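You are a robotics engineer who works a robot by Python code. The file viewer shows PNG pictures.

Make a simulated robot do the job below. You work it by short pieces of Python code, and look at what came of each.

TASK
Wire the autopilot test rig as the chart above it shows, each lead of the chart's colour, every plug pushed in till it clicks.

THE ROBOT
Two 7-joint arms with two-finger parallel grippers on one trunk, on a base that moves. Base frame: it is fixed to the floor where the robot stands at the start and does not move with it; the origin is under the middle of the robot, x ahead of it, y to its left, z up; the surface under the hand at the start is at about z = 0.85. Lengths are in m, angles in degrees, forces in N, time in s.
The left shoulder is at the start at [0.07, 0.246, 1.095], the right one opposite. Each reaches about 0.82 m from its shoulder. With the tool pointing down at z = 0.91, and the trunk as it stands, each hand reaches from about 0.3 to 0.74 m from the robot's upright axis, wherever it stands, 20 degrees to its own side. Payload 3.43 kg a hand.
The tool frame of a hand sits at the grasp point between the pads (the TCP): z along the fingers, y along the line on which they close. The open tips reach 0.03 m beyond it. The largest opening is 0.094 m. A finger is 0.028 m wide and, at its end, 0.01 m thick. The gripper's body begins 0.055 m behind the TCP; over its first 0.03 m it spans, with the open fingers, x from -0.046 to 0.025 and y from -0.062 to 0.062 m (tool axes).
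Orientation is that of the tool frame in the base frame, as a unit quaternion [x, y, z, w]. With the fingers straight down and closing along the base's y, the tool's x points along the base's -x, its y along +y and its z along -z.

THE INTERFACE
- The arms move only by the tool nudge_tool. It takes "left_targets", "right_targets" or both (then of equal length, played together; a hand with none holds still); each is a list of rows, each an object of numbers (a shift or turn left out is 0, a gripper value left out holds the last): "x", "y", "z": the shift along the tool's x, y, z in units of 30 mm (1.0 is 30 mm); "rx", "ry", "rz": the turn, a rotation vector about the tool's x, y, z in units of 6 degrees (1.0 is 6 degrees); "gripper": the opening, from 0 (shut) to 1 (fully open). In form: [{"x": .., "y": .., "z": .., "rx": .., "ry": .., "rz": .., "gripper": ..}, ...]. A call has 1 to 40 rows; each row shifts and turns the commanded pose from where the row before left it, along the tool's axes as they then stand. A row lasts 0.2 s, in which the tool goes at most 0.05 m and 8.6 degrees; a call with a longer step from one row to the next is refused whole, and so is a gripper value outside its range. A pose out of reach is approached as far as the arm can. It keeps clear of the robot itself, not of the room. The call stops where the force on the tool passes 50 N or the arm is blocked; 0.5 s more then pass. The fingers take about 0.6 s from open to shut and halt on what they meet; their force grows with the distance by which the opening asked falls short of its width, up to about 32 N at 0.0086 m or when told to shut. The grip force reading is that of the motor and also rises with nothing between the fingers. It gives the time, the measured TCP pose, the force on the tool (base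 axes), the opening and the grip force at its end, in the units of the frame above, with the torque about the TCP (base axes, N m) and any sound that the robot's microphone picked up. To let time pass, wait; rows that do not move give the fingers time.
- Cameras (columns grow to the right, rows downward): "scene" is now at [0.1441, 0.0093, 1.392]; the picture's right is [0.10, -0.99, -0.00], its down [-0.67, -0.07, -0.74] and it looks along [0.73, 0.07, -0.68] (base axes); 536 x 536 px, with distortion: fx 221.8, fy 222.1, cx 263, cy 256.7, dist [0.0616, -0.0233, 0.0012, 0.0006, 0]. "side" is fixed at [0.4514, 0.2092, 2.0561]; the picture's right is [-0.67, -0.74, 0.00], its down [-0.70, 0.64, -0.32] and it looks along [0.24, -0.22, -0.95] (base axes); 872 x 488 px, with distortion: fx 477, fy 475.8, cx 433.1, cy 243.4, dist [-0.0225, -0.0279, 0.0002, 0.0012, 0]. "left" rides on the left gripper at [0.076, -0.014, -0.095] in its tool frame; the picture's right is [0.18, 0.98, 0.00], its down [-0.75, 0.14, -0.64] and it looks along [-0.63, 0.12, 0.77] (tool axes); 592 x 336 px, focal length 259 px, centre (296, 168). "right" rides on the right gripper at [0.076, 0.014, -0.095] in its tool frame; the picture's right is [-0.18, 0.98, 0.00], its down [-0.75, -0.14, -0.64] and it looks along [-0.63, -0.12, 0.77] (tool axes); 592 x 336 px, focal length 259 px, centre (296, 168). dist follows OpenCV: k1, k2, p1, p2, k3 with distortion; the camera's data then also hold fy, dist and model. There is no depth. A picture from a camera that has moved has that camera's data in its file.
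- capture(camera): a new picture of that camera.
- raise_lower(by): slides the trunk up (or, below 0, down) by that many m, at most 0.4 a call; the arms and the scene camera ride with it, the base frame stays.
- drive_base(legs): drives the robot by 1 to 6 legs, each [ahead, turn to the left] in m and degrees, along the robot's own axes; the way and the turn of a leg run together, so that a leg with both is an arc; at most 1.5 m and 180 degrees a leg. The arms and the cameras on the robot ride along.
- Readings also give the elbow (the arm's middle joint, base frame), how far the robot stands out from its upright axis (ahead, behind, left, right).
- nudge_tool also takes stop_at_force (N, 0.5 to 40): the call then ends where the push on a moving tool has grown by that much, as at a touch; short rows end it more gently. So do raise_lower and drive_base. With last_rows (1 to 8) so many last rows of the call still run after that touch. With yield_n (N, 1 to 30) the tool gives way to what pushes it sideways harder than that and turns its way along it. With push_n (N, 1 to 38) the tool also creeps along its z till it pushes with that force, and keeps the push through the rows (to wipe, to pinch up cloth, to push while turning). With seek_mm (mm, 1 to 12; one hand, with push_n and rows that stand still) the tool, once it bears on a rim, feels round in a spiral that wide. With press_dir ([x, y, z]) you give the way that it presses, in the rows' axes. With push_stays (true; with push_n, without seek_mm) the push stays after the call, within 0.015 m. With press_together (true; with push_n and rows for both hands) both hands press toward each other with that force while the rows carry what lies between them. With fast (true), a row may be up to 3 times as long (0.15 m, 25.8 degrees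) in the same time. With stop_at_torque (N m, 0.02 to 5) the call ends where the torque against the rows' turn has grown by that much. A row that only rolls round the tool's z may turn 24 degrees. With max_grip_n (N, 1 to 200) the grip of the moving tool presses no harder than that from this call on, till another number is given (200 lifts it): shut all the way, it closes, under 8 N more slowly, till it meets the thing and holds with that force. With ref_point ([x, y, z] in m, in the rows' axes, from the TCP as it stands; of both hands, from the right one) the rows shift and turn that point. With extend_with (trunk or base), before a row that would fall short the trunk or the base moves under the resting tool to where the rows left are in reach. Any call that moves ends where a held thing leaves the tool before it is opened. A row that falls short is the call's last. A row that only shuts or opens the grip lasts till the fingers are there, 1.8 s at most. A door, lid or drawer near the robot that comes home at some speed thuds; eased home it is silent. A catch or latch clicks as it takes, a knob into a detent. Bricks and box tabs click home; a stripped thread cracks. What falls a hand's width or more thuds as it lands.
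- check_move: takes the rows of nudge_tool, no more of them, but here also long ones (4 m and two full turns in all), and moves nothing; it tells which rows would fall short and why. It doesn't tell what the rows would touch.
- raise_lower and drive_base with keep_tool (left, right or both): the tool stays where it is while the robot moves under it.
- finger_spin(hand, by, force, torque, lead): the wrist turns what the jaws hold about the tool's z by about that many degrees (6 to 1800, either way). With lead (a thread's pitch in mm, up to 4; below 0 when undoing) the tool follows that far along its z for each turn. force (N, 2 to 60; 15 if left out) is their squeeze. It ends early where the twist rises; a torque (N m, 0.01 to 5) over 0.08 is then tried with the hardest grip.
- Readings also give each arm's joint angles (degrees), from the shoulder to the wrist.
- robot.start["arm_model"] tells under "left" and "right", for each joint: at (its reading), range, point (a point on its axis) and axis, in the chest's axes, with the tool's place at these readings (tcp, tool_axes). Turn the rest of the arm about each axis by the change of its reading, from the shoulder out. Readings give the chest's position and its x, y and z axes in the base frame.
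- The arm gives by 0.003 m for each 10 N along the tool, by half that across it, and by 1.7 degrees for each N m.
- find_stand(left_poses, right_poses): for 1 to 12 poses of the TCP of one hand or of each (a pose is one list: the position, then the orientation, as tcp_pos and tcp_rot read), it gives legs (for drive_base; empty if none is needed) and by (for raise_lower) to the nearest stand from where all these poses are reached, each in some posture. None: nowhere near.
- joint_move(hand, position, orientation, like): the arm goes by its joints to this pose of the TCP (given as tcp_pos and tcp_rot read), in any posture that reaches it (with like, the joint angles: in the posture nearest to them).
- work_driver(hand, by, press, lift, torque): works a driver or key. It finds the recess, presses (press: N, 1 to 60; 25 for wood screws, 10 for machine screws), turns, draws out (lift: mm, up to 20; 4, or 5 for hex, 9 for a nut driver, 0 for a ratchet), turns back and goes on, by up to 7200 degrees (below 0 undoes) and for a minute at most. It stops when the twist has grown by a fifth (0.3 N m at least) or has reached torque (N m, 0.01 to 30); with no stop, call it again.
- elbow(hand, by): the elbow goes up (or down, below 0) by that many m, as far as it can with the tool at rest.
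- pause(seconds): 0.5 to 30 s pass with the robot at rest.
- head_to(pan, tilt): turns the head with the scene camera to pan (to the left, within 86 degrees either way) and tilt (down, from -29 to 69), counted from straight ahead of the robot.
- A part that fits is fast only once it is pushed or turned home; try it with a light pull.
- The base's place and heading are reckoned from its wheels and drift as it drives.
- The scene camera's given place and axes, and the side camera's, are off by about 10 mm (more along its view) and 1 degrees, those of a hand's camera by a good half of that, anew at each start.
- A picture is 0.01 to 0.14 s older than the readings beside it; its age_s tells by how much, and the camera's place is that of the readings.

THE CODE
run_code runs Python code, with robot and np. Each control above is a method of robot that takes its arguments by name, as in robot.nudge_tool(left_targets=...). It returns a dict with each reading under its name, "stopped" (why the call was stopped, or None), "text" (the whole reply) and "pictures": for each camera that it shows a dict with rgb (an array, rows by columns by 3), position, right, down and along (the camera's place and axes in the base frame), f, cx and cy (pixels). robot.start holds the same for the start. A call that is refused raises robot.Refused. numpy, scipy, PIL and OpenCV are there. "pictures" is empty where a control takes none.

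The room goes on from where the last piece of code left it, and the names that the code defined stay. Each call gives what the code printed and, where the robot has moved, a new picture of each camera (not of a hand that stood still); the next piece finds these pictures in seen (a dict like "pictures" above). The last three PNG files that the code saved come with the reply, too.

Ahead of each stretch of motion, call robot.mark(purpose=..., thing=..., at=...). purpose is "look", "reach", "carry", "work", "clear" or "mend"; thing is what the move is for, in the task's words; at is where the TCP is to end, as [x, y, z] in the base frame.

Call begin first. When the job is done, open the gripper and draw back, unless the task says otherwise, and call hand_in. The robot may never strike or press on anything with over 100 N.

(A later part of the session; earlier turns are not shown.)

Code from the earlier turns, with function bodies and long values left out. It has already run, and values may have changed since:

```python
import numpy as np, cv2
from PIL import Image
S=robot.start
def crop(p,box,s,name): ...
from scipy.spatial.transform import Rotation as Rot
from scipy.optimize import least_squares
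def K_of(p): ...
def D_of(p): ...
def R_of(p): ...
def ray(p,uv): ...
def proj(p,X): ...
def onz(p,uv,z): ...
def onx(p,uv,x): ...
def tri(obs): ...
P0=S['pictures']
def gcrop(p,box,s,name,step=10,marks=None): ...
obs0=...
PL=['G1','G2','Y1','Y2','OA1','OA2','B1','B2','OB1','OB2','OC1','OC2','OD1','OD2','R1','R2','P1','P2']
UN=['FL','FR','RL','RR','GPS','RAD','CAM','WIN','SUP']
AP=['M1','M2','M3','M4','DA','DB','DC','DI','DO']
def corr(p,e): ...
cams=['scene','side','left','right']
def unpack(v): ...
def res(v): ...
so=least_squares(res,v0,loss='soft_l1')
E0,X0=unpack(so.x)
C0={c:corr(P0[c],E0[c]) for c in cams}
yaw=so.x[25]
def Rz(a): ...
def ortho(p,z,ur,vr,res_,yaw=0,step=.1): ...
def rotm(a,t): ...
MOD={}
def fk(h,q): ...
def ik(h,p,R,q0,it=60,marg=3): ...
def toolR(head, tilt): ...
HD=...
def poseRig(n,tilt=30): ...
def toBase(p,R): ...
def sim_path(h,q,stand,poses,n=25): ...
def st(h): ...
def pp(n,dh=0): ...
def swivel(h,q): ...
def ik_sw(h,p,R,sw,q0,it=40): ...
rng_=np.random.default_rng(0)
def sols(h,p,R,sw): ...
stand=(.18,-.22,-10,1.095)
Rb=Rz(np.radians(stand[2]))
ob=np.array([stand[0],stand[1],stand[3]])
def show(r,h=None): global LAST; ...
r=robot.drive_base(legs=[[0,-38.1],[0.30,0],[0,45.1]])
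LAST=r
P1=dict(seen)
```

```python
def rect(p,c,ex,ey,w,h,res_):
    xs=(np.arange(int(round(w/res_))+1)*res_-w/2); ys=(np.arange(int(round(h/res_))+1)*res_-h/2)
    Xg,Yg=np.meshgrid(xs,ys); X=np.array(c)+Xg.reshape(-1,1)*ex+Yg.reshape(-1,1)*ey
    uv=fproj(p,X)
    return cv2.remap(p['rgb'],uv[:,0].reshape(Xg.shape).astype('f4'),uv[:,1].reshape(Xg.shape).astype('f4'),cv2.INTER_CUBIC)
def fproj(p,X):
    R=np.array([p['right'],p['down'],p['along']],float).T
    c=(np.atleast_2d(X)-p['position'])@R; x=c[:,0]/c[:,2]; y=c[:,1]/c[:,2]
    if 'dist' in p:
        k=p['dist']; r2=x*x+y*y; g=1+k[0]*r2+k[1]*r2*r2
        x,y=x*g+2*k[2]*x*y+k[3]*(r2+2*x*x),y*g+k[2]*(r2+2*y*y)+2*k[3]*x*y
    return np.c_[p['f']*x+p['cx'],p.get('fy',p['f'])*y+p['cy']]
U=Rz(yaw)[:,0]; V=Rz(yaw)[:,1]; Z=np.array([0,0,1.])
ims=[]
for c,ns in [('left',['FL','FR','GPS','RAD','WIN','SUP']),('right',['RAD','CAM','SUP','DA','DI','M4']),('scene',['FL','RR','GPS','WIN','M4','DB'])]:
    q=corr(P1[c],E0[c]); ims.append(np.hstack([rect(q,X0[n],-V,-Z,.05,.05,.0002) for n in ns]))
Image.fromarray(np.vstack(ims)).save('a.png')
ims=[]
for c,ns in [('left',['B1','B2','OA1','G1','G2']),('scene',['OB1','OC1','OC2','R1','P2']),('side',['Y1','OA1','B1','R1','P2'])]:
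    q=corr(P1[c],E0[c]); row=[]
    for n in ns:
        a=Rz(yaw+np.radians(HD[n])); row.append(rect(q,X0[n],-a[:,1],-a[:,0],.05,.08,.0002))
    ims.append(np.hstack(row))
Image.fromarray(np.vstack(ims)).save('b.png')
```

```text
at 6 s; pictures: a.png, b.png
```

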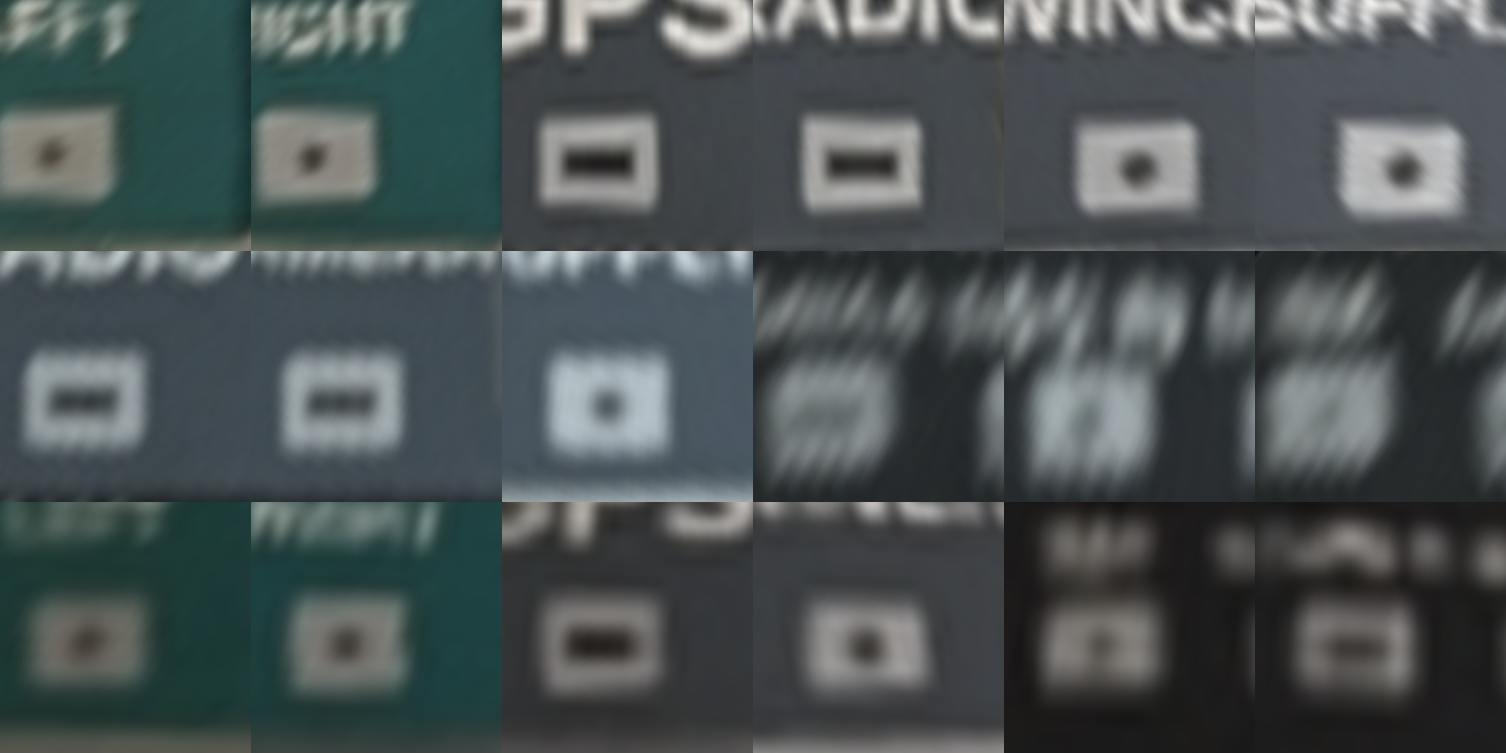

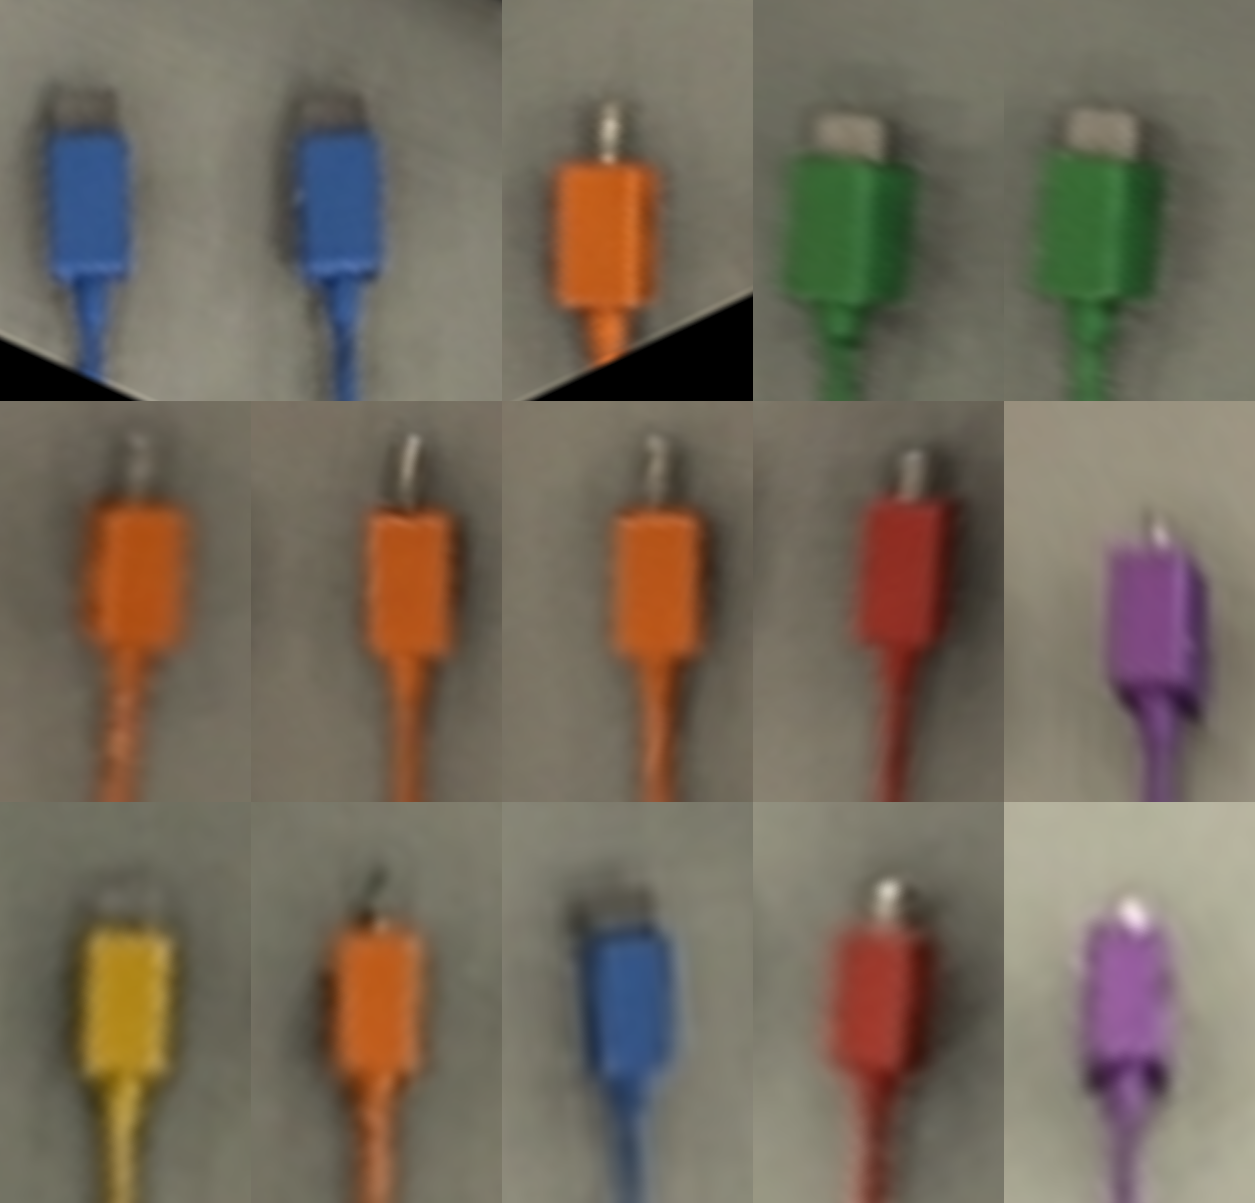

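```python
from scipy.ndimage import gaussian_filter
YAW=np.radians(15.0); RW=Rz(YAW); U=RW[:,0]; V=RW[:,1]
def W2R(x): return np.array(x)@RW
def R2W(x): return np.array(x)@RW.T
KIND={n:'jack' for n in ['FL','FR','RL','RR','M1','M2','M3','M4']}; KIND.update({n:'flat' for n in ['GPS','RAD','CAM','DA','DB','DC']}); KIND.update({n:'dc' for n in ['WIN','SUP','DI','DO']})
def sock_fit(q,X,n,srch=.006,rs=.0002,dbg=False):
    w,h=.031,.024; xs=np.arange(-w/2,w/2+1e-9,rs); ys=np.arange(-h/2,h/2+1e-9,rs); Xg,Yg=np.meshgrid(xs,ys)
    T=((abs(Xg)<.0115)&(abs(Yg)<.009)).astype('f4')
    k=KIND[n]; hole=(abs(Xg)<.0072)&(abs(Yg)<.0028) if k=='flat' else (Xg**2+Yg**2<(.0024 if k=='jack' else .0034)**2)
    T[hole]=0
    uv=fproj(q,[X,X+V*.001,X+Z*.001]); sx=1/np.linalg.norm(uv[1]-uv[0]); sy=1/np.linalg.norm(uv[2]-uv[0])
    T=gaussian_filter(T,(sy*.001/rs*.7,sx*.001/rs*.7))
    im=rect(q,X,-V,-Z,w+2*srch,h+2*srch,rs); g=im.astype('f4').min(2)
    M=cv2.matchTemplate(g,T.astype('f4'),cv2.TM_CCOEFF_NORMED); j,i=np.unravel_index(M.argmax(),M.shape)
    dx=(i-(M.shape[1]-1)/2)*rs; dy=(j-(M.shape[0]-1)/2)*rs
    Xn=X-V*dx-Z*dy
    if i in(0,M.shape[1]-1) or j in(0,M.shape[0]-1): return fproj(q,Xn)[0],0,Xn
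    return fproj(q,Xn)[0],float(M.max()),Xn
DIM=np.array([.028,.016,.012])
SG=np.array([[a,b,c] for a in(-1,1) for b in(-1,1) for c in(-1,1)],float)
def hull_sd(pts,G):
    H=cv2.convexHull(pts.astype('f4'),returnPoints=False)[:,0]; H=pts[H]; E=np.roll(H,-1,0)-H
    N=np.c_[E[:,1],-E[:,0]]; N/=np.linalg.norm(N,axis=1)[:,None]+1e-12
    if ((H.mean(0)-H[0])@N[0])>0: N=-N
    return (G@N.T-(H*N).sum(1)).max(1)
_a=np.linspace(0,2*np.pi,9)[:-1]
def plug_pts(dim):
    b=.0008; body=np.vstack([SG*(dim/2-np.array(o)*b) for o in([0,1,1],[1,0,1],[1,1,0])])
    boot=np.vstack([np.c_[np.full(8,-dim[0]/2),.0033*np.cos(_a),.0033*np.sin(_a)],np.c_[np.full(8,-dim[0]/2-.016),.0025*np.cos(_a),.0025*np.sin(_a)]])
    return body,boot
def chroma(a):
    a=a.astype('f4')+6; return a/a.sum(-1,keepdims=True)
def plug_prob(q,c,Rp,dim=None,pad=.008):
    dim=DIM if dim is None else dim
    uv=fproj(q,c+(SG*(dim/2+[pad,pad,.002]))@Rp.T); H,W=q['rgb'].shape[:2]
    x0,y0=np.maximum(np.floor(uv.min(0)).astype(int),0); x1,y1=np.minimum(np.ceil(uv.max(0)).astype(int)+1,[W,H])
    if x1-x0<5 or y1-y0<5: return None
    ch=chroma(q['rgb'][y0:y1,x0:x1]); gx,gy=np.meshgrid(np.arange(x0,x1),np.arange(y0,y1)); G=np.c_[gx.ravel(),gy.ravel()].astype(float)
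    ins=hull_sd(uv,G)<0; ch=ch.reshape(-1,3)[ins]; G=G[ins]
    sat=np.linalg.norm(ch-1/3,axis=1); bg=np.median(ch[sat<np.percentile(sat,45)],0)
    d=np.linalg.norm(ch-bg,axis=1); fg=np.median(ch[d>np.percentile(d,85)],0)
    t=(ch-bg)@(fg-bg)/((fg-bg)@(fg-bg))
    return G,np.clip(t/.92,0,1)
def plug_sil(q,c,Rp,G,dim=None,s=.55):
    body,boot=plug_pts(DIM if dim is None else dim)
    d=np.minimum(hull_sd(fproj(q,c+body@Rp.T),G),hull_sd(fproj(q,c+boot@Rp.T),G))
    return 1/(1+np.exp(np.clip(d/s,-30,30)))
def plug_fit(qs,c,hd,fitz=False,fithd=True,rounds=2):
    # c in base frame, hd in rig degrees
    c=np.array(c,float)
    for _ in range(rounds):
        D=[plug_prob(q,c,Rz(YAW+np.radians(hd))) for q in qs]
        def f(v):
            cc=c+np.r_[v[:2],v[3]*fitz]*.001; Rp=Rz(YAW+np.radians(hd+v[2]*fithd))
            return np.concatenate([plug_sil(q,cc,Rp,d[0])-d[1] for q,d in zip(qs,D)]+[v*1e-3])
        s=least_squares(f,np.zeros(4),diff_step=None,x_scale=1,max_nfev=40); v=s.x
        c=c+np.r_[v[:2],v[3]*fitz]*.001; hd=hd+v[2]*fithd
    return c,hd,float(np.sqrt(np.mean(s.fun**2)))
VIEWS=[]  # dict(cam,pic,epoch,obs{name:(uv,sigma)})
def add_view(cam,pic,ep,q,XX,socks,plugs,srch=.006,show_=True):
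    o={}; H,W=pic['rgb'].shape[:2]; txt=[]
    for n in socks:
        uv,sc,Xn=sock_fit(q,XX[n],n,srch)
        txt.append('%s %.2f %s'%(n,sc,np.round(W2R(Xn-XX[n])[1:]*1000,1)))
        if sc>.75: o[n]=(uv,.25)
    for n in plugs:
        c,hd,e=plug_fit([q],XX[n],HD[n],fithd=False); txt.append('%s %.2f %s'%(n,e,np.round(W2R(c-XX[n])[:2]*1000,1)))
        if e<.2: o[n]=(fproj(q,c)[0],.3)
    if show_: print(cam,ep,'; '.join(txt))
    VIEWS.append(dict(cam=cam,pic=pic,ep=ep,obs=o))
for c in cams:
    add_view(c,P0[c],0,C0[c],X0,[n for n in obs0[c] if n in KIND and not(c=='scene' and n=='RR')],[n for n in obs0[c] if n in HD and (c,n) not in[('right','B2')]])
sh=R2W([-.002,.006,-.002]); X1={n:X0[n]+sh for n in X0}
add_view('scene',P1['scene'],1,corr(P1['scene'],E0['scene']),X1,UN+AP,PL,.009)
add_view('left',P1['left'],1,corr(P1['left'],E0['left']),X1,[n for n in UN+AP if n!='CAM'],['B1','B2','OA1','G1','G2'],.011)
add_view('right',P1['right'],1,corr(P1['right'],E0['right']),X1,['SUP','CAM','RAD','DO','DI','DC','DB','DA','M4'],[],.009)
```

```text
scene 0 FL 0.98 [-0.6 -0.2]; FR 0.99 [-0.4 -0.2]; RL 0.99 [-0.4 -0.6]; GPS 0.91 [-0.4 -0.4]; RAD 0.93 [-0.6 -0.4]; CAM 0.95 [-0.8 -0.4]; WIN 0.97 [-1.  -0.4]; SUP 0.97 [-1.4 -0.6]; M1 0.97 [-0.2 -0.6]; M2 0.94 [-0.2 -0.2]; M3 0.96 [-0.6  0.2]; M4 0.96 [-0.2 -0.6]; DA 0.92 [-0.2 -0.6]; DB 0.92 [-1.   0.2]; DC 0.93 [-0.4  0. ]; DI 0.96 [-0.2 -0.6]; DO 0.95 [-0.2 -0.6]; G1 0.09 [-1.8 -0.5]; G2 0.09 [-2.1  0.2]; Y1 0.09 [-2.9 -0.2]; Y2 0.09 [-3.   0.2]; OA1 0.07 [-2.5  0.5]; OA2 0.06 [-2.6  0.1]; B1 0.12 [-2.4 -1. ]; B2 0.14 [-1.9 -1.2]; OB1 0.09 [ 0.4 -1.1]; OB2 0.08 [ 0.1 -0.6]; OC1 0.07 [-0.8  1.3]; OC2 0.07 [-0.5  0.9]; OD1 0.10 [-3.3  1. ]; OD2 0.09 [-3.  1.]; R1 0.10 [-0.4  0.7]; R2 0.11 [-0.2  1.4]; P1 0.13 [-2.1  2.5]; P2 0.10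 [-1.7  1.9]
side 0 FL 0.96 [ 0.  -0.4]; FR 0.95 [-0.2 -0.6]; RL 0.95 [ 0.  -0.8]; RAD 0.86 [-0.4 -0.8]; CAM 0.85 [ 0.2 -1. ]; P1 0.10 [0.3 2. ]; P2 0.08 [0.5 2.1]; OD2 0.10 [-1.1  1.5]; OD1 0.11 [-1.7  1.4]; R2 0.09 [0.6 1.3]; R1 0.10 [0.5 0.6]; B2 0.09 [-0.1 -0. ]; B1 0.08 [-0.3 -0.2]; OC2 0.09 [0.5 1.1]; OC1 0.09 [0.3 1.5]; OB2 0.09 [0.7 0. ]; OA2 0.10 [-1.1  1. ]; OA1 0.11 [-0.6  1.1]; Y2 0.14 [-0.7  1.4]; Y1 0.14 [-1.   1.2]; G2 0.09 [-0.7  1.2]; G1 0.09 [-1.   0.8]
left 0 M1 0.97 [-0.2  0.6]; M2 0.97 [0.2 0.4]; M3 0.97 [0.  0.2]; M4 0.98 [0.2 0.2]; DA 0.96 [0. 0.]; DB 0.97 [0. 0.]; SUP 0.98 [-1.6 -1.4]; OD2 0.11 [-1.6  2.6]; OD1 0.10 [-1.9  2.3]; B2 0.09 [-0.6 -0.6]; B1 0.09 [-1.2 -0.3]; OA2 0.08 [-1.3  0.8]; OA1 0.08 [-1.   0.7]; Y2 0.10 [-1.4  1. ]; Y1 0.09 [-1.2  0.7]; G2 0.10 [-0.4  0.9]; G1 0.09 [-0.8  0.7]
right 0 M1 0.97 [-0.8  0.4]; M2 0.97 [-0.4  0.4]; M3 0.97 [-0.6  0.4]; M4 0.98 [-0.4  0.2]; DI 0.98 [-0.6  0. ]; DO 0.98 [-0.4  0.2]; RR 0.99 [-0.2  0.2]; RL 0.94 [-0.4  0. ]; R2 0.08 [0.6 0.5]; R1 0.08 [ 0.4 -0. ]; P2 0.08 [0.4 0.9]; P1 0.09 [0.1 1. ]; OD2 0.09 [-1.4  0.6]; OD1 0.10 [-1.4  1.1]; B1 0.06 [-1.1 -1. ]; OA2 0.07 [-1.1 -0.4]; OA1 0.07 [-1.2 -0.3]; Y2 0.08 [-1.2 -0.1]
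scene 1 FL 0.99 [-0.2  0.4]; FR 0.99 [-0.4  0.2]; RL 0.99 [-0.6  0.4]; RR 0.98 [-1.  0.]; GPS 0.93 [-1.  -0.2]; RAD 0.93 [-1.8 -0.2]; CAM 0.94 [-2.  -0.4]; WIN 0.97 [-3.  -0.4]; SUP 0.97 [-3.6 -0.8]; M1 0.97 [-0.8  0.8]; M2 0.96 [-0.8 -0.2]; M3 0.97 [-1.  -0.4]; M4 0.97 [-1.   0.6]; DA 0.93 [-1.2 -1. ]; DB 0.93 [-1.4 -0.2]; DC 0.94 [-1.6 -1.2]; DI 0.96 [-1.8 -1.2]; DO 0.96 [-2.  -0.4]; G1 0.08 [-1.6 -0.4]; G2 0.09 [-1.5  0.2]; Y1 0.08 [-2.6 -0.5]; Y2 0.08 [-2.7 -0.2]; OA1 0.07 [-2.4 -0.4]; OA2 0.06 [-2.6 -0.5]; B1 0.10 [-2.  -1.6]; B2 0.10 [-1.7 -1.7]; OB1 0.07 [-1.2 -1.8]; OB2 0.07 [-1.8 -1. ]; OC1 0.09 [-2.4  0.2]; OC2 0.09 [-2.3 -0.1]; OD1 0.09 [-4.  -0.1]; OD2 0.09 [-3.8 -0.6]; R1 0.08 [-2.7 -0.8]; R2 0.08 [-3.  -0.3]; P1 0.09 [-3.1 -0.3]; P2 0.07 [-3.1 -0.4]
left 1 FL 0.98 [ 4.8 -0.8]; FR 0.98 [ 3.6 -1.2]; RL 0.99 [ 2.4 -1.4]; RR 0.98 [ 1. -2.]; GPS 0.96 [-0.4 -2.4]; RAD 0.97 [-1.8 -2.8]; WIN 0.98 [-5.2 -3.4]; SUP 0.98 [-7. -4.]; M1 0.96 [ 1.8 -2.2]; M2 0.95 [ 1.4 -2.6]; M3 0.95 [ 0.8 -2.8]; M4 0.96 [ 0.4 -3.2]; DA 0.89 [ 0.  -3.4]; DB 0.92 [-0.8 -3.6]; DC 0.86 [-1.4 -3.8]; DI 0.95 [-2.2 -3.8]; DO 0.94 [-2.6 -4.4]; B1 0.06 [-2.3 -0. ]; B2 0.06 [-2.4 -0.1]; OA1 0.09 [-2.3  1.3]; G1 0.10 [-2.4  3.1]; G2 0.10 [-1.9  3.1]
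right 1 SUP 0.99 [-2.2 -1. ]; CAM 0.99 [-0.6 -0.6]; RAD 0.98 [ 0.  -0.2]; DO 0.96 [-0.6 -1.8]; DI 0.94 [-0.4 -2. ]; DC 0.87 [ 0.  -1.6]; DB 0.87 [ 0.2 -1.2]; DA 0.84 [ 0.2 -1. ]; M4 0.93 [ 0.6 -0.8]
at 6 s; pictures: none, as the robot has not moved
```

```python
PRI=dict(scene=(.007,.012),side=(.007,.012),left=(.0035,.007),right=(.0035,.007))
def corr(p,e):
    q=dict(p); R=p.get('_R')
    if R is None: R=R_of(p); p['_R']=R
    q['position']=np.array(p['position'])+R@e[:3]; R2=R@Rot.from_rotvec(e[3:6]).as_matrix()
    q['right'],q['down'],q['along']=R2.T; q.pop('_R',None); return q
def move_cam(q,Rm,t):
    q=dict(q); q['position']=Rm@q['position']+t
    for k in('right','down','along'): q[k]=Rm@q[k]
    return q
PAR=None
def ba_unpack(v):
    E={c:v[6*i:6*i+6] for i,c in enumerate(cams)}
    zp,ya,ux,uy,uz,up,ax,ay,az,ap=v[24:34]
    X={n:np.r_[v[34+2*i:36+2*i],zp] for i,n in enumerate(PL)}
    t=np.array([np.sin(ya),-np.cos(ya),0])
    for i,n in enumerate(UN): X[n]=np.array([ux,uy,uz])+t*up*(i-4)
    for i,n in enumerate(AP): X[n]=np.array([ax,ay,az])+t*ap*(i-4)
    return E,X,v[70:76]
def view_cam(vw,E,od,j):
    q=corr(vw['pic'],E[vw['cam']])
    if vw['cam']!='side':
        q=move_cam(q,Rot.from_rotvec(j[3:]).as_matrix(),np.zeros(3)); q['position']=corr(vw['pic'],E[vw['cam']])['position']+j[:3]
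    if vw['ep']==0: q=move_cam(q,Rot.from_rotvec(od[3:]).as_matrix(),od[:3])
    return q
EXTRA=[]
def ba_res(v):
    E,X,od=ba_unpack(v); r=[]
    for c in cams: r+=[E[c][:3]/PRI[c][0],E[c][3:]/PRI[c][1]]
    r+=[od/np.array([.006,.006,.0003,.0005,.0005,.01])]
    for i,vw in enumerate(VIEWS):
        j=v[76+6*i:82+6*i]; r+=[j[:3]/.0004,j[3:]/.001]
        q=view_cam(vw,E,od,j); ns=list(vw['obs'])
        if ns: r+=[((fproj(q,np.array([X[n] for n in ns]))-np.array([vw['obs'][n][0] for n in ns]))/np.array([vw['obs'][n][1] for n in ns])[:,None]).ravel()]
    for f in EXTRA: r+=[np.atleast_1d(f(E,X,v))]
    return np.concatenate(r)
def ba(verbose=True):
    global PAR,EC,XW,OD,COV
    n=76+6*len(VIEWS)
    v0=np.zeros(n); src=so.x if PAR is None else PAR; v0[:min(n,len(src))]=src[:n]
    s=least_squares(ba_res,v0,loss='soft_l1',x_scale=.001,max_nfev=30); PAR=s.x; EC,XW,OD=ba_unpack(PAR); COV=np.linalg.inv(s.jac.T@s.jac)
    if verbose:
        sd=np.sqrt(np.diag(COV))
        print('rms',np.sqrt(np.mean(s.fun**2)),'zp',PAR[24],'yaw',np.degrees(PAR[25]),'pitch',PAR[29],PAR[33],'GPS',W2R(XW['GPS']),'DA',W2R(XW['DA'])); print('sd',sd[24:34]*1000)
        for i,c in enumerate(cams): print(c,EC[c]*1000,np.round(sd[6*i:6*i+6]*1000,1))
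        print('od',OD*1000)
def cam(c,p):
    q=corr(p,EC[c])
    if c=='side': q=move_cam(q,Rot.from_rotvec(OD[3:]).as_matrix(),OD[:3])
    return q
ba()
for i,vw in enumerate(VIEWS):
    q=view_cam(vw,EC,OD,PAR[76+6*i:82+6*i]); e=np.array([fproj(q,XW[n])[0]-vw['obs'][n][0] for n in vw['obs']]); print(vw['cam'],vw['ep'],np.sqrt((e**2).mean(0)))
for n in PL: print(n,W2R(XW[n]))
```

```text
rms 0.3688471839916006 zp 0.8467775352587843 yaw 14.99160132436163 pitch 0.0848742543139704 0.04243475638535097 GPS [ 0.8456 -0.1914  1.023 ] DA [ 0.8103 -0.1914  0.8854]
sd [6.48   4.864  3.7546 4.1251 5.0052 0.8407 3.729  4.0535 6.1579 0.4225]
scene [11.7237  5.0241 21.3361  2.6411  5.9698  8.0857] [3.7 3.6 3.7 2.5 3.8 3.4]
side [-1.3962 -4.7846  4.4101 14.9725  6.0447 -5.6933] [4.5 4.  7.3 2.6 3.3 4.7]
left [ 4.732   1.6039 -7.7491 -1.4866 -0.4713 -6.0044] [3.7 2.7 3.5 2.9 3.2 3.8]
right [-0.8301 -0.963   0.4683 -7.0134 -5.495  -1.2119] [3.2 2.7 3.3 3.  3.7 3.8]
od [-4.7447  4.0664  0.0678  0.0235 -0.2059 -1.2352]
scene 0 [0.0744 0.0867]
side 0 [0.0748 0.0591]
left 0 [0.0933 0.0655]
right 0 [0.0858 0.0599]
scene 1 [0.0566 0.0847]
left 1 [0.0915 0.056 ]
right 1 [0.0671 0.0403]
G1 [0.7849 0.253  0.8468]
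G2 [0.7693 0.2072 0.8468]
Y1 [0.6952 0.0984 0.8468]
Y2 [0.6751 0.0543 0.8468]
OA1 [ 0.7223 -0.0054  0.8468]
OA2 [ 0.7026 -0.0497  0.8468]
B1 [ 0.7359 -0.1348  0.8468]
B2 [ 0.7584 -0.1792  0.8468]
OB1 [ 0.5239 -0.1269  0.8468]
OB2 [ 0.5004 -0.1691  0.8468]
OC1 [ 0.4418 -0.2226  0.8468]
OC2 [ 0.4524 -0.2701  0.8468]
OD1 [ 0.6952 -0.3441  0.8468]
OD2 [ 0.6964 -0.3939  0.8468]
R1 [ 0.4404 -0.4188  0.8468]
R2 [ 0.4347 -0.467   0.8468]
P1 [ 0.5998 -0.5902  0.8468]
P2 [ 0.5495 -0.5906  0.8468]
at 6 s; pictures: none, as the robot has not moved
```

```python
from scipy.interpolate import CubicSpline, PchipInterpolator
TILT=25.
def cur(h,r=None):
    r=r or LAST; return np.array(r[h+'_tcp_pos'],float),Rot.from_quat(r[h+'_tcp_rot']).as_matrix()
def TR(hd,tilt=None,roll=0): # tool orientation, rig degrees
    return RW@Rz(np.radians(hd))@Rot.from_euler('x',roll,degrees=True).as_matrix()@toolR(0,TILT if tilt is None else tilt)
def decomp(R):
    M=RW.T@R@np.diag([-1,1,-1.]); a=Rot.from_matrix(M).as_euler('ZXY',degrees=True); return np.array([a[0],-a[2],a[1]])
def rows_from(p,R,poses,grips=None):
    rows=[]
    for i,(p1,R1) in enumerate(poses):
        d=R.T@(p1-p)/.03; w=np.degrees(Rot.from_matrix(R.T@R1).as_rotvec())/6
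        row=dict(x=d[0],y=d[1],z=d[2],rx=w[0],ry=w[1],rz=w[2]); row={k:round(float(v),5) for k,v in row.items()}
        if grips is not None and grips[i] is not None: row['gripper']=round(float(grips[i]),4)
        rows.append(row); p,R=p1,R1
    return rows
def plan(h,wps,vmax=.036,wmax=7.5,grip=None,gspan=(0,.7),start=None,ease=(2,3),hd0=None):
    # wps: (rig position, heading, tilt[, roll]); one smooth path from where the hand is
    p0,R0=start or cur(h); a0=decomp(R0)
    ref=wps[0][1] if hd0 is None else hd0
    if hd0 is not None: a0[0]+=360*np.round((hd0-a0[0])/360)
    K=[np.r_[W2R(p0),a0]]+[np.r_[w[0],w[1],w[2],w[3] if len(w)>3 else 0] for w in wps]; K=np.array(K)
    cost=lambda D:np.maximum(np.linalg.norm(D[:,:3],axis=1)/vmax,np.linalg.norm(D[:,3:],axis=1)/wmax)
    t=np.r_[0,np.cumsum(np.maximum(cost(np.diff(K,axis=0)),1e-3))]
    sp=PchipInterpolator(t,K); tt=np.linspace(0,t[-1],400); D=sp(tt); s=np.r_[0,np.cumsum(cost(np.diff(D,axis=0)))]
    for n in range(1,200):
        w=np.minimum(1,np.minimum((np.arange(n)+1)/(ease[0]+.5),(n-np.arange(n))/(ease[1]+.5)))
        if w.sum()>=s[-1]: break
    ss=np.cumsum(w)/w.sum()*s[-1]; Q=sp(np.interp(ss,s,tt))
    poses=[(R2W(q[:3]),TR(q[3],q[4],q[5])) for q in Q]; g=None
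    if grip is not None:
        g0=min(1,LAST[h+'_gripper_width']/.094); fr=np.clip(((np.arange(n)+1)/n-gspan[0])/(gspan[1]-gspan[0]),0,1)
        g=[None if f<=0 else g0+(grip-g0)*f for f in fr]
    return rows_from(p0,R0,poses,g),poses
def check(h,rows):
    r=robot.check_move(**{h+'_targets':rows}); return r['text']
def go(h,rows,**kw):
    r=None
    for i in range(0,len(rows),40):
        r=robot.nudge_tool(**{h+'_targets':rows[i:i+40]},**kw); show(r,h)
        if r['stopped']: break
    p,R=cur(h); print('   rig',W2R(p),decomp(R).round(2))
    return r
FOFF=np.array([-.0018,0,.0014])
def grasp_pose(c,hd,back=0,tilt=None):
    R=TR(hd,tilt); F=c+Rz(YAW+np.radians(hd))@FOFF
    return W2R(F-(.03+back)*R[:,2])
c,hd,e=plug_fit([cam('left',P1['left']),cam('scene',P1['scene']),cam('side',P0['side'])],XW['B2'],HD['B2']); print(W2R(c),hd,e)
pg=grasp_pose(c,hd,.07); print(pg)
rows,poses=plan('left',[(np.array([.695,-.2,1.07]),10,13),(pg,hd,TILT)],grip=.32)
print(len(rows),check('left',rows))
robot.mark(purpose='reach',thing='blue lead plug',at=list(R2W(grasp_pose(c,hd))))
r=go('left',rows); print(r['pictures'].keys())
```

```text
[ 0.7582 -0.1785  0.8468] 29.093652739108016 0.08047041296373957
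[ 0.7197 -0.1999  0.9388]
11 every row is in reach
stopped: None | time: 9.0 | L tcp_pos: [0.7472, -0.0084, 0.9414] | L tcp_rot: [-0.367, 0.905, 0.083, 0.199] | L wrist_force: [0.0, -0.3, -0.2] | L moment: [-0.02, -0.02, -0.03] | L gripper_width: 0.0298 | L grasp_force: 0.1 | L joint angles: [151.3, -14.2, 21.1, 102.6, -22.1, -45.2, 99.8] | L elbow: [0.4442, 0.0117, 1.3276]
  + left joints allow a turn about the tool's z of [320.0, -10.0]
   rig [ 0.7196 -0.2015  0.9414] [29.2  24.9   0.24]
dict_keys([])
at 9 s; pictures: scene, left, side
```

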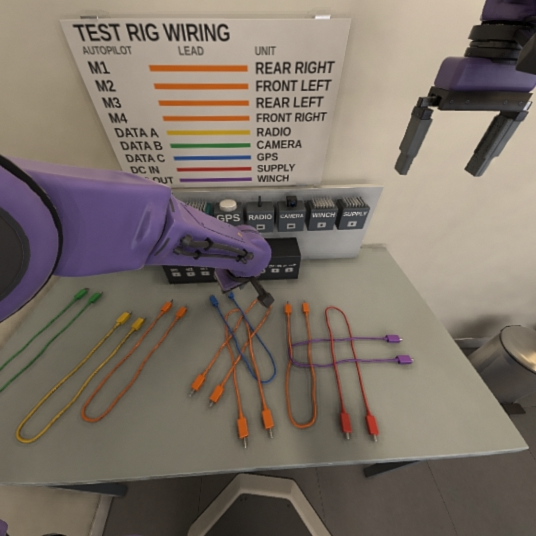

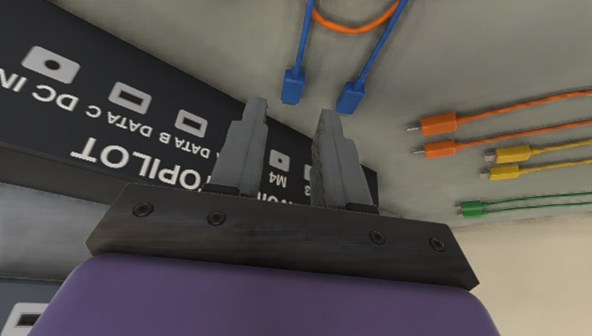

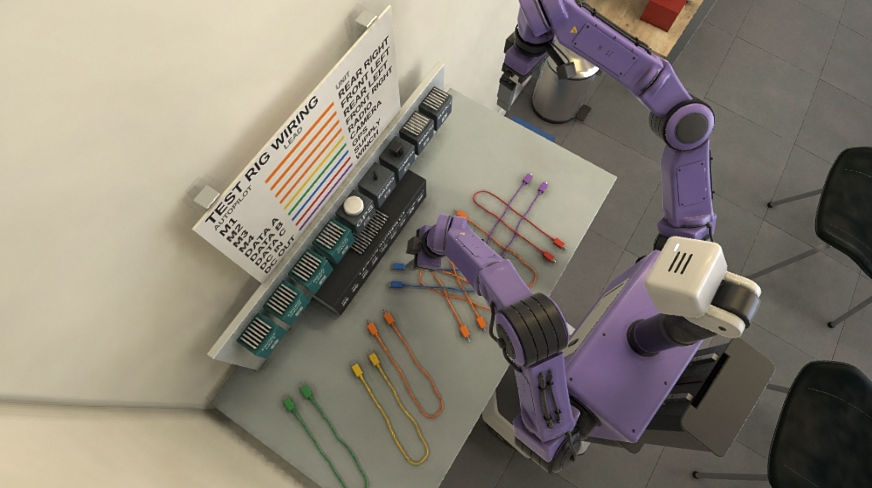

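```python
r=robot.capture(camera='left'); print(r['text']); P2=r['pictures']['left']; print({k:v for k,v in P2.items() if k!='rgb'}); print({k:v for k,v in seen['left'].items() if k!='rgb'})
gcrop(P2,(0,0,592,230),2.6,'a.png',marks=fproj(cam('left',P2),np.array([XW[n] for n in PL+AP])))
```

```text
taken
{'position': array([ 0.6793, -0.0952,  0.9948]), 'right': array([-0.8043,  0.5896, -0.0746]), 'down': array([0.1995, 0.3861, 0.9006]), 'along': array([ 0.5598,  0.7095, -0.4282]), 'f': 258.8, 'cx': 296.0, 'cy': 168.0, 'age_s': 0.019}
{'position': array([ 0.6793, -0.0952,  0.9948]), 'right': array([-0.8043,  0.5896, -0.0746]), 'down': array([0.1995, 0.3861, 0.9006]), 'along': array([ 0.5598,  0.7095, -0.4282]), 'f': 258.8, 'cx': 296.0, 'cy': 168.0, 'age_s': 0.019}
at 9 s; pictures: a.png
```

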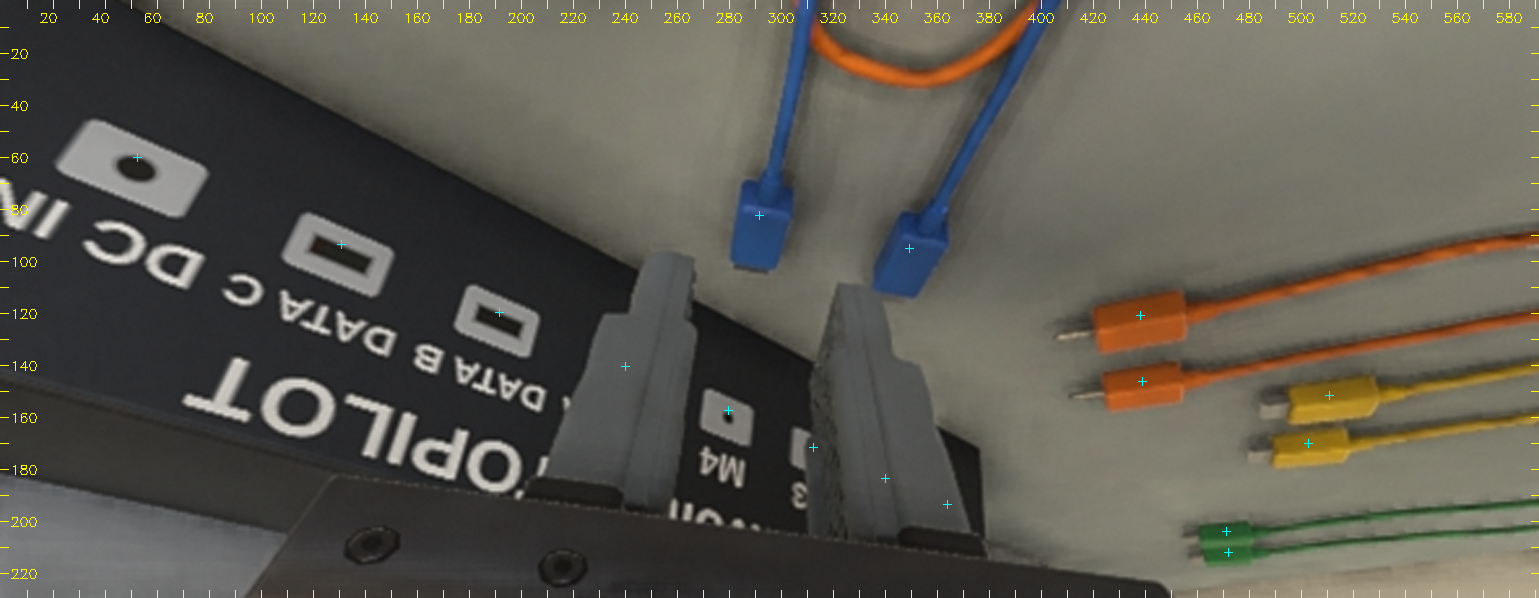

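```python
HD['B2']=29; 
add_view('left',P2,1,cam('left',P2),XW,['DI','DC','DB','M4'],['B1','B2','OA1','OA2','Y1','Y2'])
ba()
for i,vw in enumerate(VIEWS):
    q=view_cam(vw,EC,OD,PAR[76+6*i:82+6*i]); e=np.array([fproj(q,XW[n])[0]-vw['obs'][n][0] for n in vw['obs']]); print(vw['cam'],vw['ep'],np.sqrt((e**2).mean(0)),PAR[76+6*i:82+6*i]*1000)
# plug size
q=cam('left',P2); ns=['B1','B2','OA2','Y2','OA1']
D=[plug_prob(q,XW[n],Rz(YAW+np.radians(HD[n]))) for n in ns]
def f(v):
    return np.concatenate([plug_sil(q,XW[n]+np.r_[v[3+3*i:5+3*i],0]*.001,Rz(YAW+np.radians(HD[n]+v[5+3*i])),d[0],DIM+v[:3]*.001)-d[1] for i,(n,d) in enumerate(zip(ns,D))])
s=least_squares(f,np.zeros(3+3*len(ns))); print(s.x.round(2))
p,R=cur('left'); w=LAST['left_gripper_width']/2
fp=np.array([[x,y,z] for x in(-.014,.014) for y in(-w,w,-w-.01,w+.01) for z in(.03,)])
gcrop(P2,(200,50,400,210),7,'a.png',marks=fproj(q,p+fp@R.T))
p,R=cur('left',S); w=.0939/2
fp=np.array([[x,y,z] for x in(-.014,.014) for y in(-w,w,-w-.01,w+.01) for z in(.03,)])
gcrop(P0['left'],(150,70,450,210),5,'b.png',marks=fproj(cam('left',P0['left']),p+fp@R.T))
```

```text
left 1 DI 0.94 [0.8 3. ]; DC 0.95 [0.6 3. ]; DB 0.95 [0.4 2.8]; M4 0.97 [0.  2.8]; B1 0.08 [2.7 2.8]; B2 0.06 [3.6 3.3]; OA1 0.08 [2.3 4.3]; OA2 0.07 [2.3 3.7]; Y1 0.20 [0.9 5.6]; Y2 0.20 [1.2 5.8]
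rms 0.39707908364100886 zp 0.851424807384457 yaw 14.898635000718095 pitch 0.08433342776593089 0.04217213478364886 GPS [ 0.8444 -0.1917  1.0264] DA [ 0.8095 -0.1918  0.8897]
sd [2.779  3.7998 1.2027 1.872  2.6108 0.2282 1.3166 1.8238 2.7171 0.1192]
scene [10.7249  2.8909 22.0791  2.8086  7.1148  9.1886] [2.6 2.7 2.2 2.2 3.1 2.7]
side [-1.0141 -4.2539  7.6778 15.0202  6.4163 -4.2275] [3.5 3.5 3.  2.5 3.1 3.5]
left [ 4.6809  2.3694 -8.858  -2.1577 -1.1968 -4.6911] [2.1 2.1 2.  2.3 2.7 2.8]
right [ 1.0138 -1.0407 -0.9057 -7.586  -6.1291  0.1188] [2.2 2.5 2.  2.6 3.2 2.9]
od [-3.1089  3.638   0.0615  0.0064 -0.1674 -1.372 ]
scene 0 [0.0881 0.0863] [-0.0013 -0.0198 -0.0539  0.0296  0.0962 -0.1975]
side 0 [0.0781 0.0808] [ 0.  0. -0. -0. -0. -0.]
left 0 [0.1443 0.0646] [-0.0932  0.228   0.189   0.1987 -0.2263  0.4067]
right 0 [0.0794 0.0513] [ 0.0662 -0.169   0.0017 -0.1878 -0.0659 -0.4606]
scene 1 [0.0656 0.0866] [ 0.013   0.0033  0.0324 -0.0055 -0.116   0.1294]
left 1 [0.0726 0.0666] [ 0.1537 -0.2031 -0.0998 -0.6011  0.0902 -0.4286]
right 1 [0.0753 0.0384] [-0.1028  0.1756 -0.0013  0.0987 -0.0131  0.381 ]
left 1 [0.0964 0.233 ] [-0.0449  0.0032 -0.0414  0.1311  0.1497  0.1623]
[-0.51 -0.68 -0.77 -0.02  0.21  1.31  0.45  0.66 -0.51  0.15 -0.24 -0.09 -0.57  0.27 -0.12  0.05 -0.28 -0.21]
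at 9 s; pictures: a.png, b.png
```

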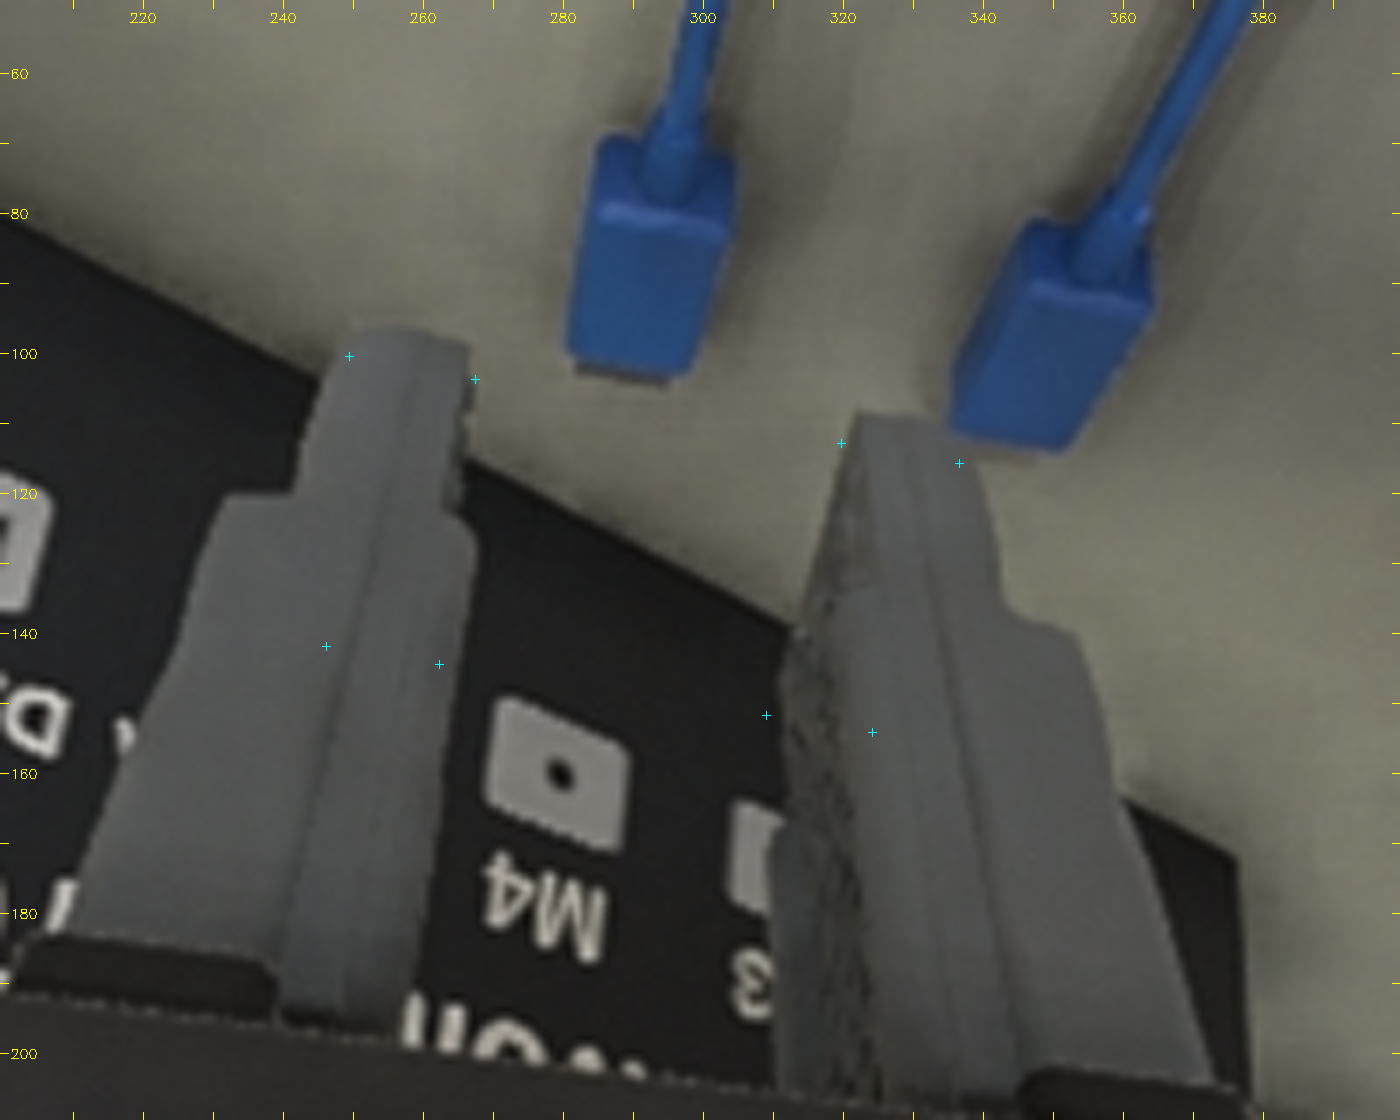

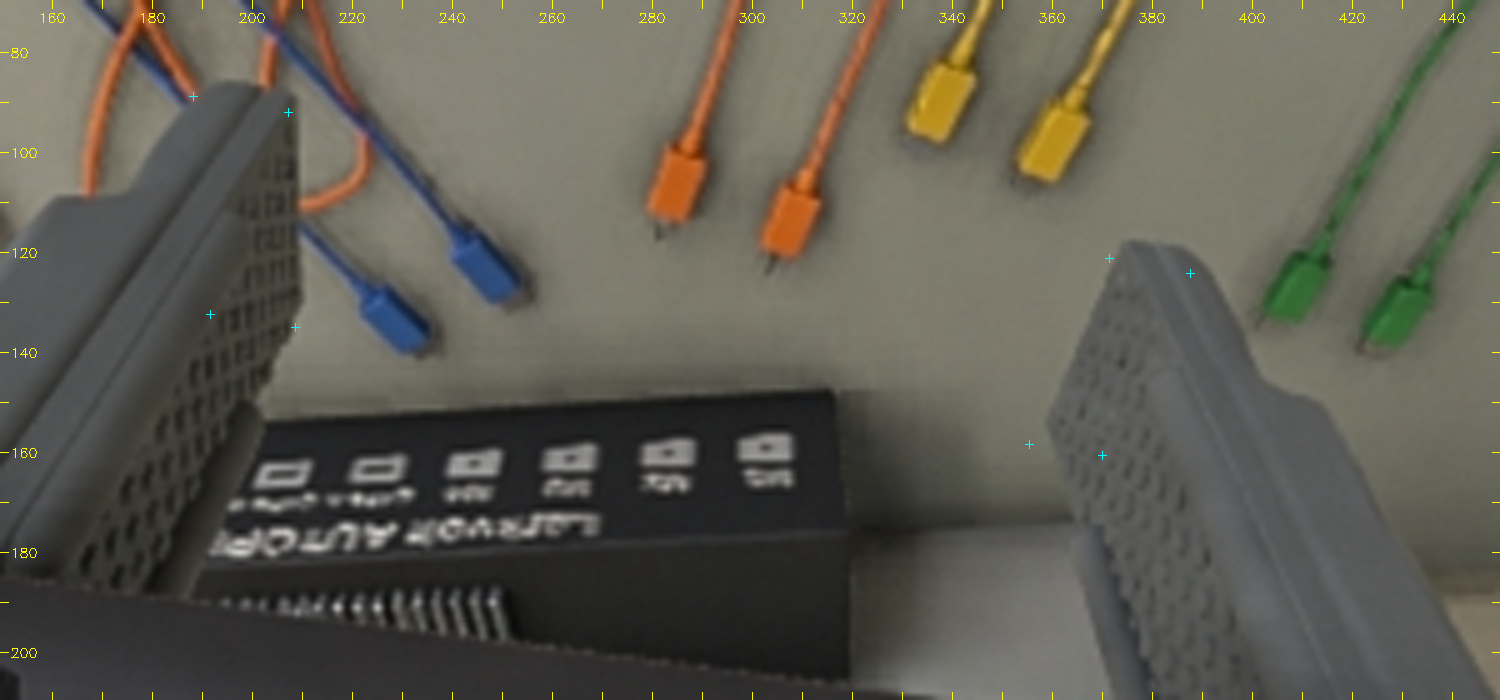

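```python
def plug_pts(dim):
    b=.0012; body=np.vstack([SG*(dim/2-np.array(o)*b) for o in([0,1,1],[1,0,1],[1,1,0])])
    boot=np.vstack([np.c_[np.full(8,-dim[0]/2),.0033*np.cos(_a),.0033*np.sin(_a)],np.c_[np.full(8,-dim[0]/2-.014),.0027*np.cos(_a),.0027*np.sin(_a)]])
    return body,boot
def toolcam(h,pic,r):
    p,R=cur(h,r); return move_cam(pic,R.T,-R.T@p)
TC={h:toolcam(h,P0[h],S) for h in('left','right')}
for h in TC: TC[h].pop('_R',None); print(h,{k:v for k,v in TC[h].items() if k!='rgb'})
t2=toolcam('left',P2,LAST); print({k:v for k,v in t2.items() if k not in('rgb','_R')})
gcrop(P0['right'],(190,80,420,180),6.5,'a.png')
FOBS=[('left',1,-1,.0939,(208.5,88.3)),('left',1,1,.0939,(374.3,117.5)),('left',1,-1,.0298,(266.8,98.5)),('left',1,1,.0298,(322,108.4)),('left',-1,1,.0939,(359,153)),('left',-1,1,.0298,(311,146)),
      ('right',1,1,.0941,(384.5,93.5)),('right',1,-1,.0941,(211.5,124)),('right',-1,-1,.0941,(227.5,160.3))]
def fres(E,X,v):
    o=2.5*v[82:85]; r=[]
    for h,sx,sy,w,uv in FOBS:
        q=corr(TC[h],E[h]); r+=list((fproj(q,np.array([sx*(.0135+o[0]),sy*(w/2+.0008+o[1]),.0295+o[2]]))[0]-uv)/(.6 if sx>0 else 2.))
    return np.array(r)
EXTRA[:]=[fres]; ba(); print(fres(EC,XW,PAR).round(1),2.5*PAR[82:85])
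```

```text
left {'position': array([ 0.0763, -0.0142, -0.0952]), 'right': array([0.1859, 0.9826, 0.0003]), 'down': array([-0.753 ,  0.1425, -0.6424]), 'along': array([-0.6312,  0.1193,  0.7663]), 'f': 258.8, 'cx': 296.0, 'cy': 168.0, 'age_s': 0.039}
right {'position': array([ 0.0766,  0.0125, -0.0965]), 'right': array([-0.1832,  0.9831, -0.0023]), 'down': array([-0.7535, -0.1419, -0.6419]), 'along': array([-0.6314, -0.1159,  0.7667]), 'f': 258.8, 'cx': 296.0, 'cy': 168.0, 'age_s': 0.032}
{'position': array([ 0.0765, -0.0147, -0.0945]), 'right': array([0.1833, 0.9831, 0.0017]), 'down': array([-0.7528,  0.1415, -0.6428]), 'along': array([-0.6322,  0.1166,  0.7661]), 'f': 258.8, 'cx': 296.0, 'cy': 168.0, 'age_s': 0.019}
rms 0.4136464506847561 zp 0.8553197735155185 yaw 14.591868349228069 pitch 0.08407998062268476 0.04204932232622367 GPS [ 0.8448 -0.1934  1.0295] DA [ 0.8098 -0.1933  0.8932]
sd [1.1204 2.0731 0.6767 0.5593 1.0061 0.1353 0.7297 0.5352 1.0784 0.0753]
scene [ 9.4853  0.0569 21.5756  2.3103 11.0458 12.7479] [1.2 1.5 1.1 2.1 2.  1.6]
side [-2.3978 -6.4781  8.0899 14.4613  9.0454  0.4825] [3.1 3.  1.8 2.5 2.6 2. ]
left [  3.7753   5.6713 -10.0651  -0.1605  -4.6242  -0.8717] [0.3 0.8 0.9 1.8 1.6 1.6]
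right [ 1.0946 -0.8097 -3.2305 -8.0637 -9.1883  4.2664] [0.4 0.8 1.1 2.2 2.1 1.5]
od [-1.7605  4.6184  0.0858  0.0111 -0.1507 -1.4363]
[-0.1  0.3  0.3  0.1 -0.1  0.3 -0.5 -0.2  0.1  0.2  0.2 -0.  -0.  -0.4 -0.1 -0.1  0.5 -0.1] [-0.0001  0.0002  0.0003]
at 9 s; pictures: a.png
```

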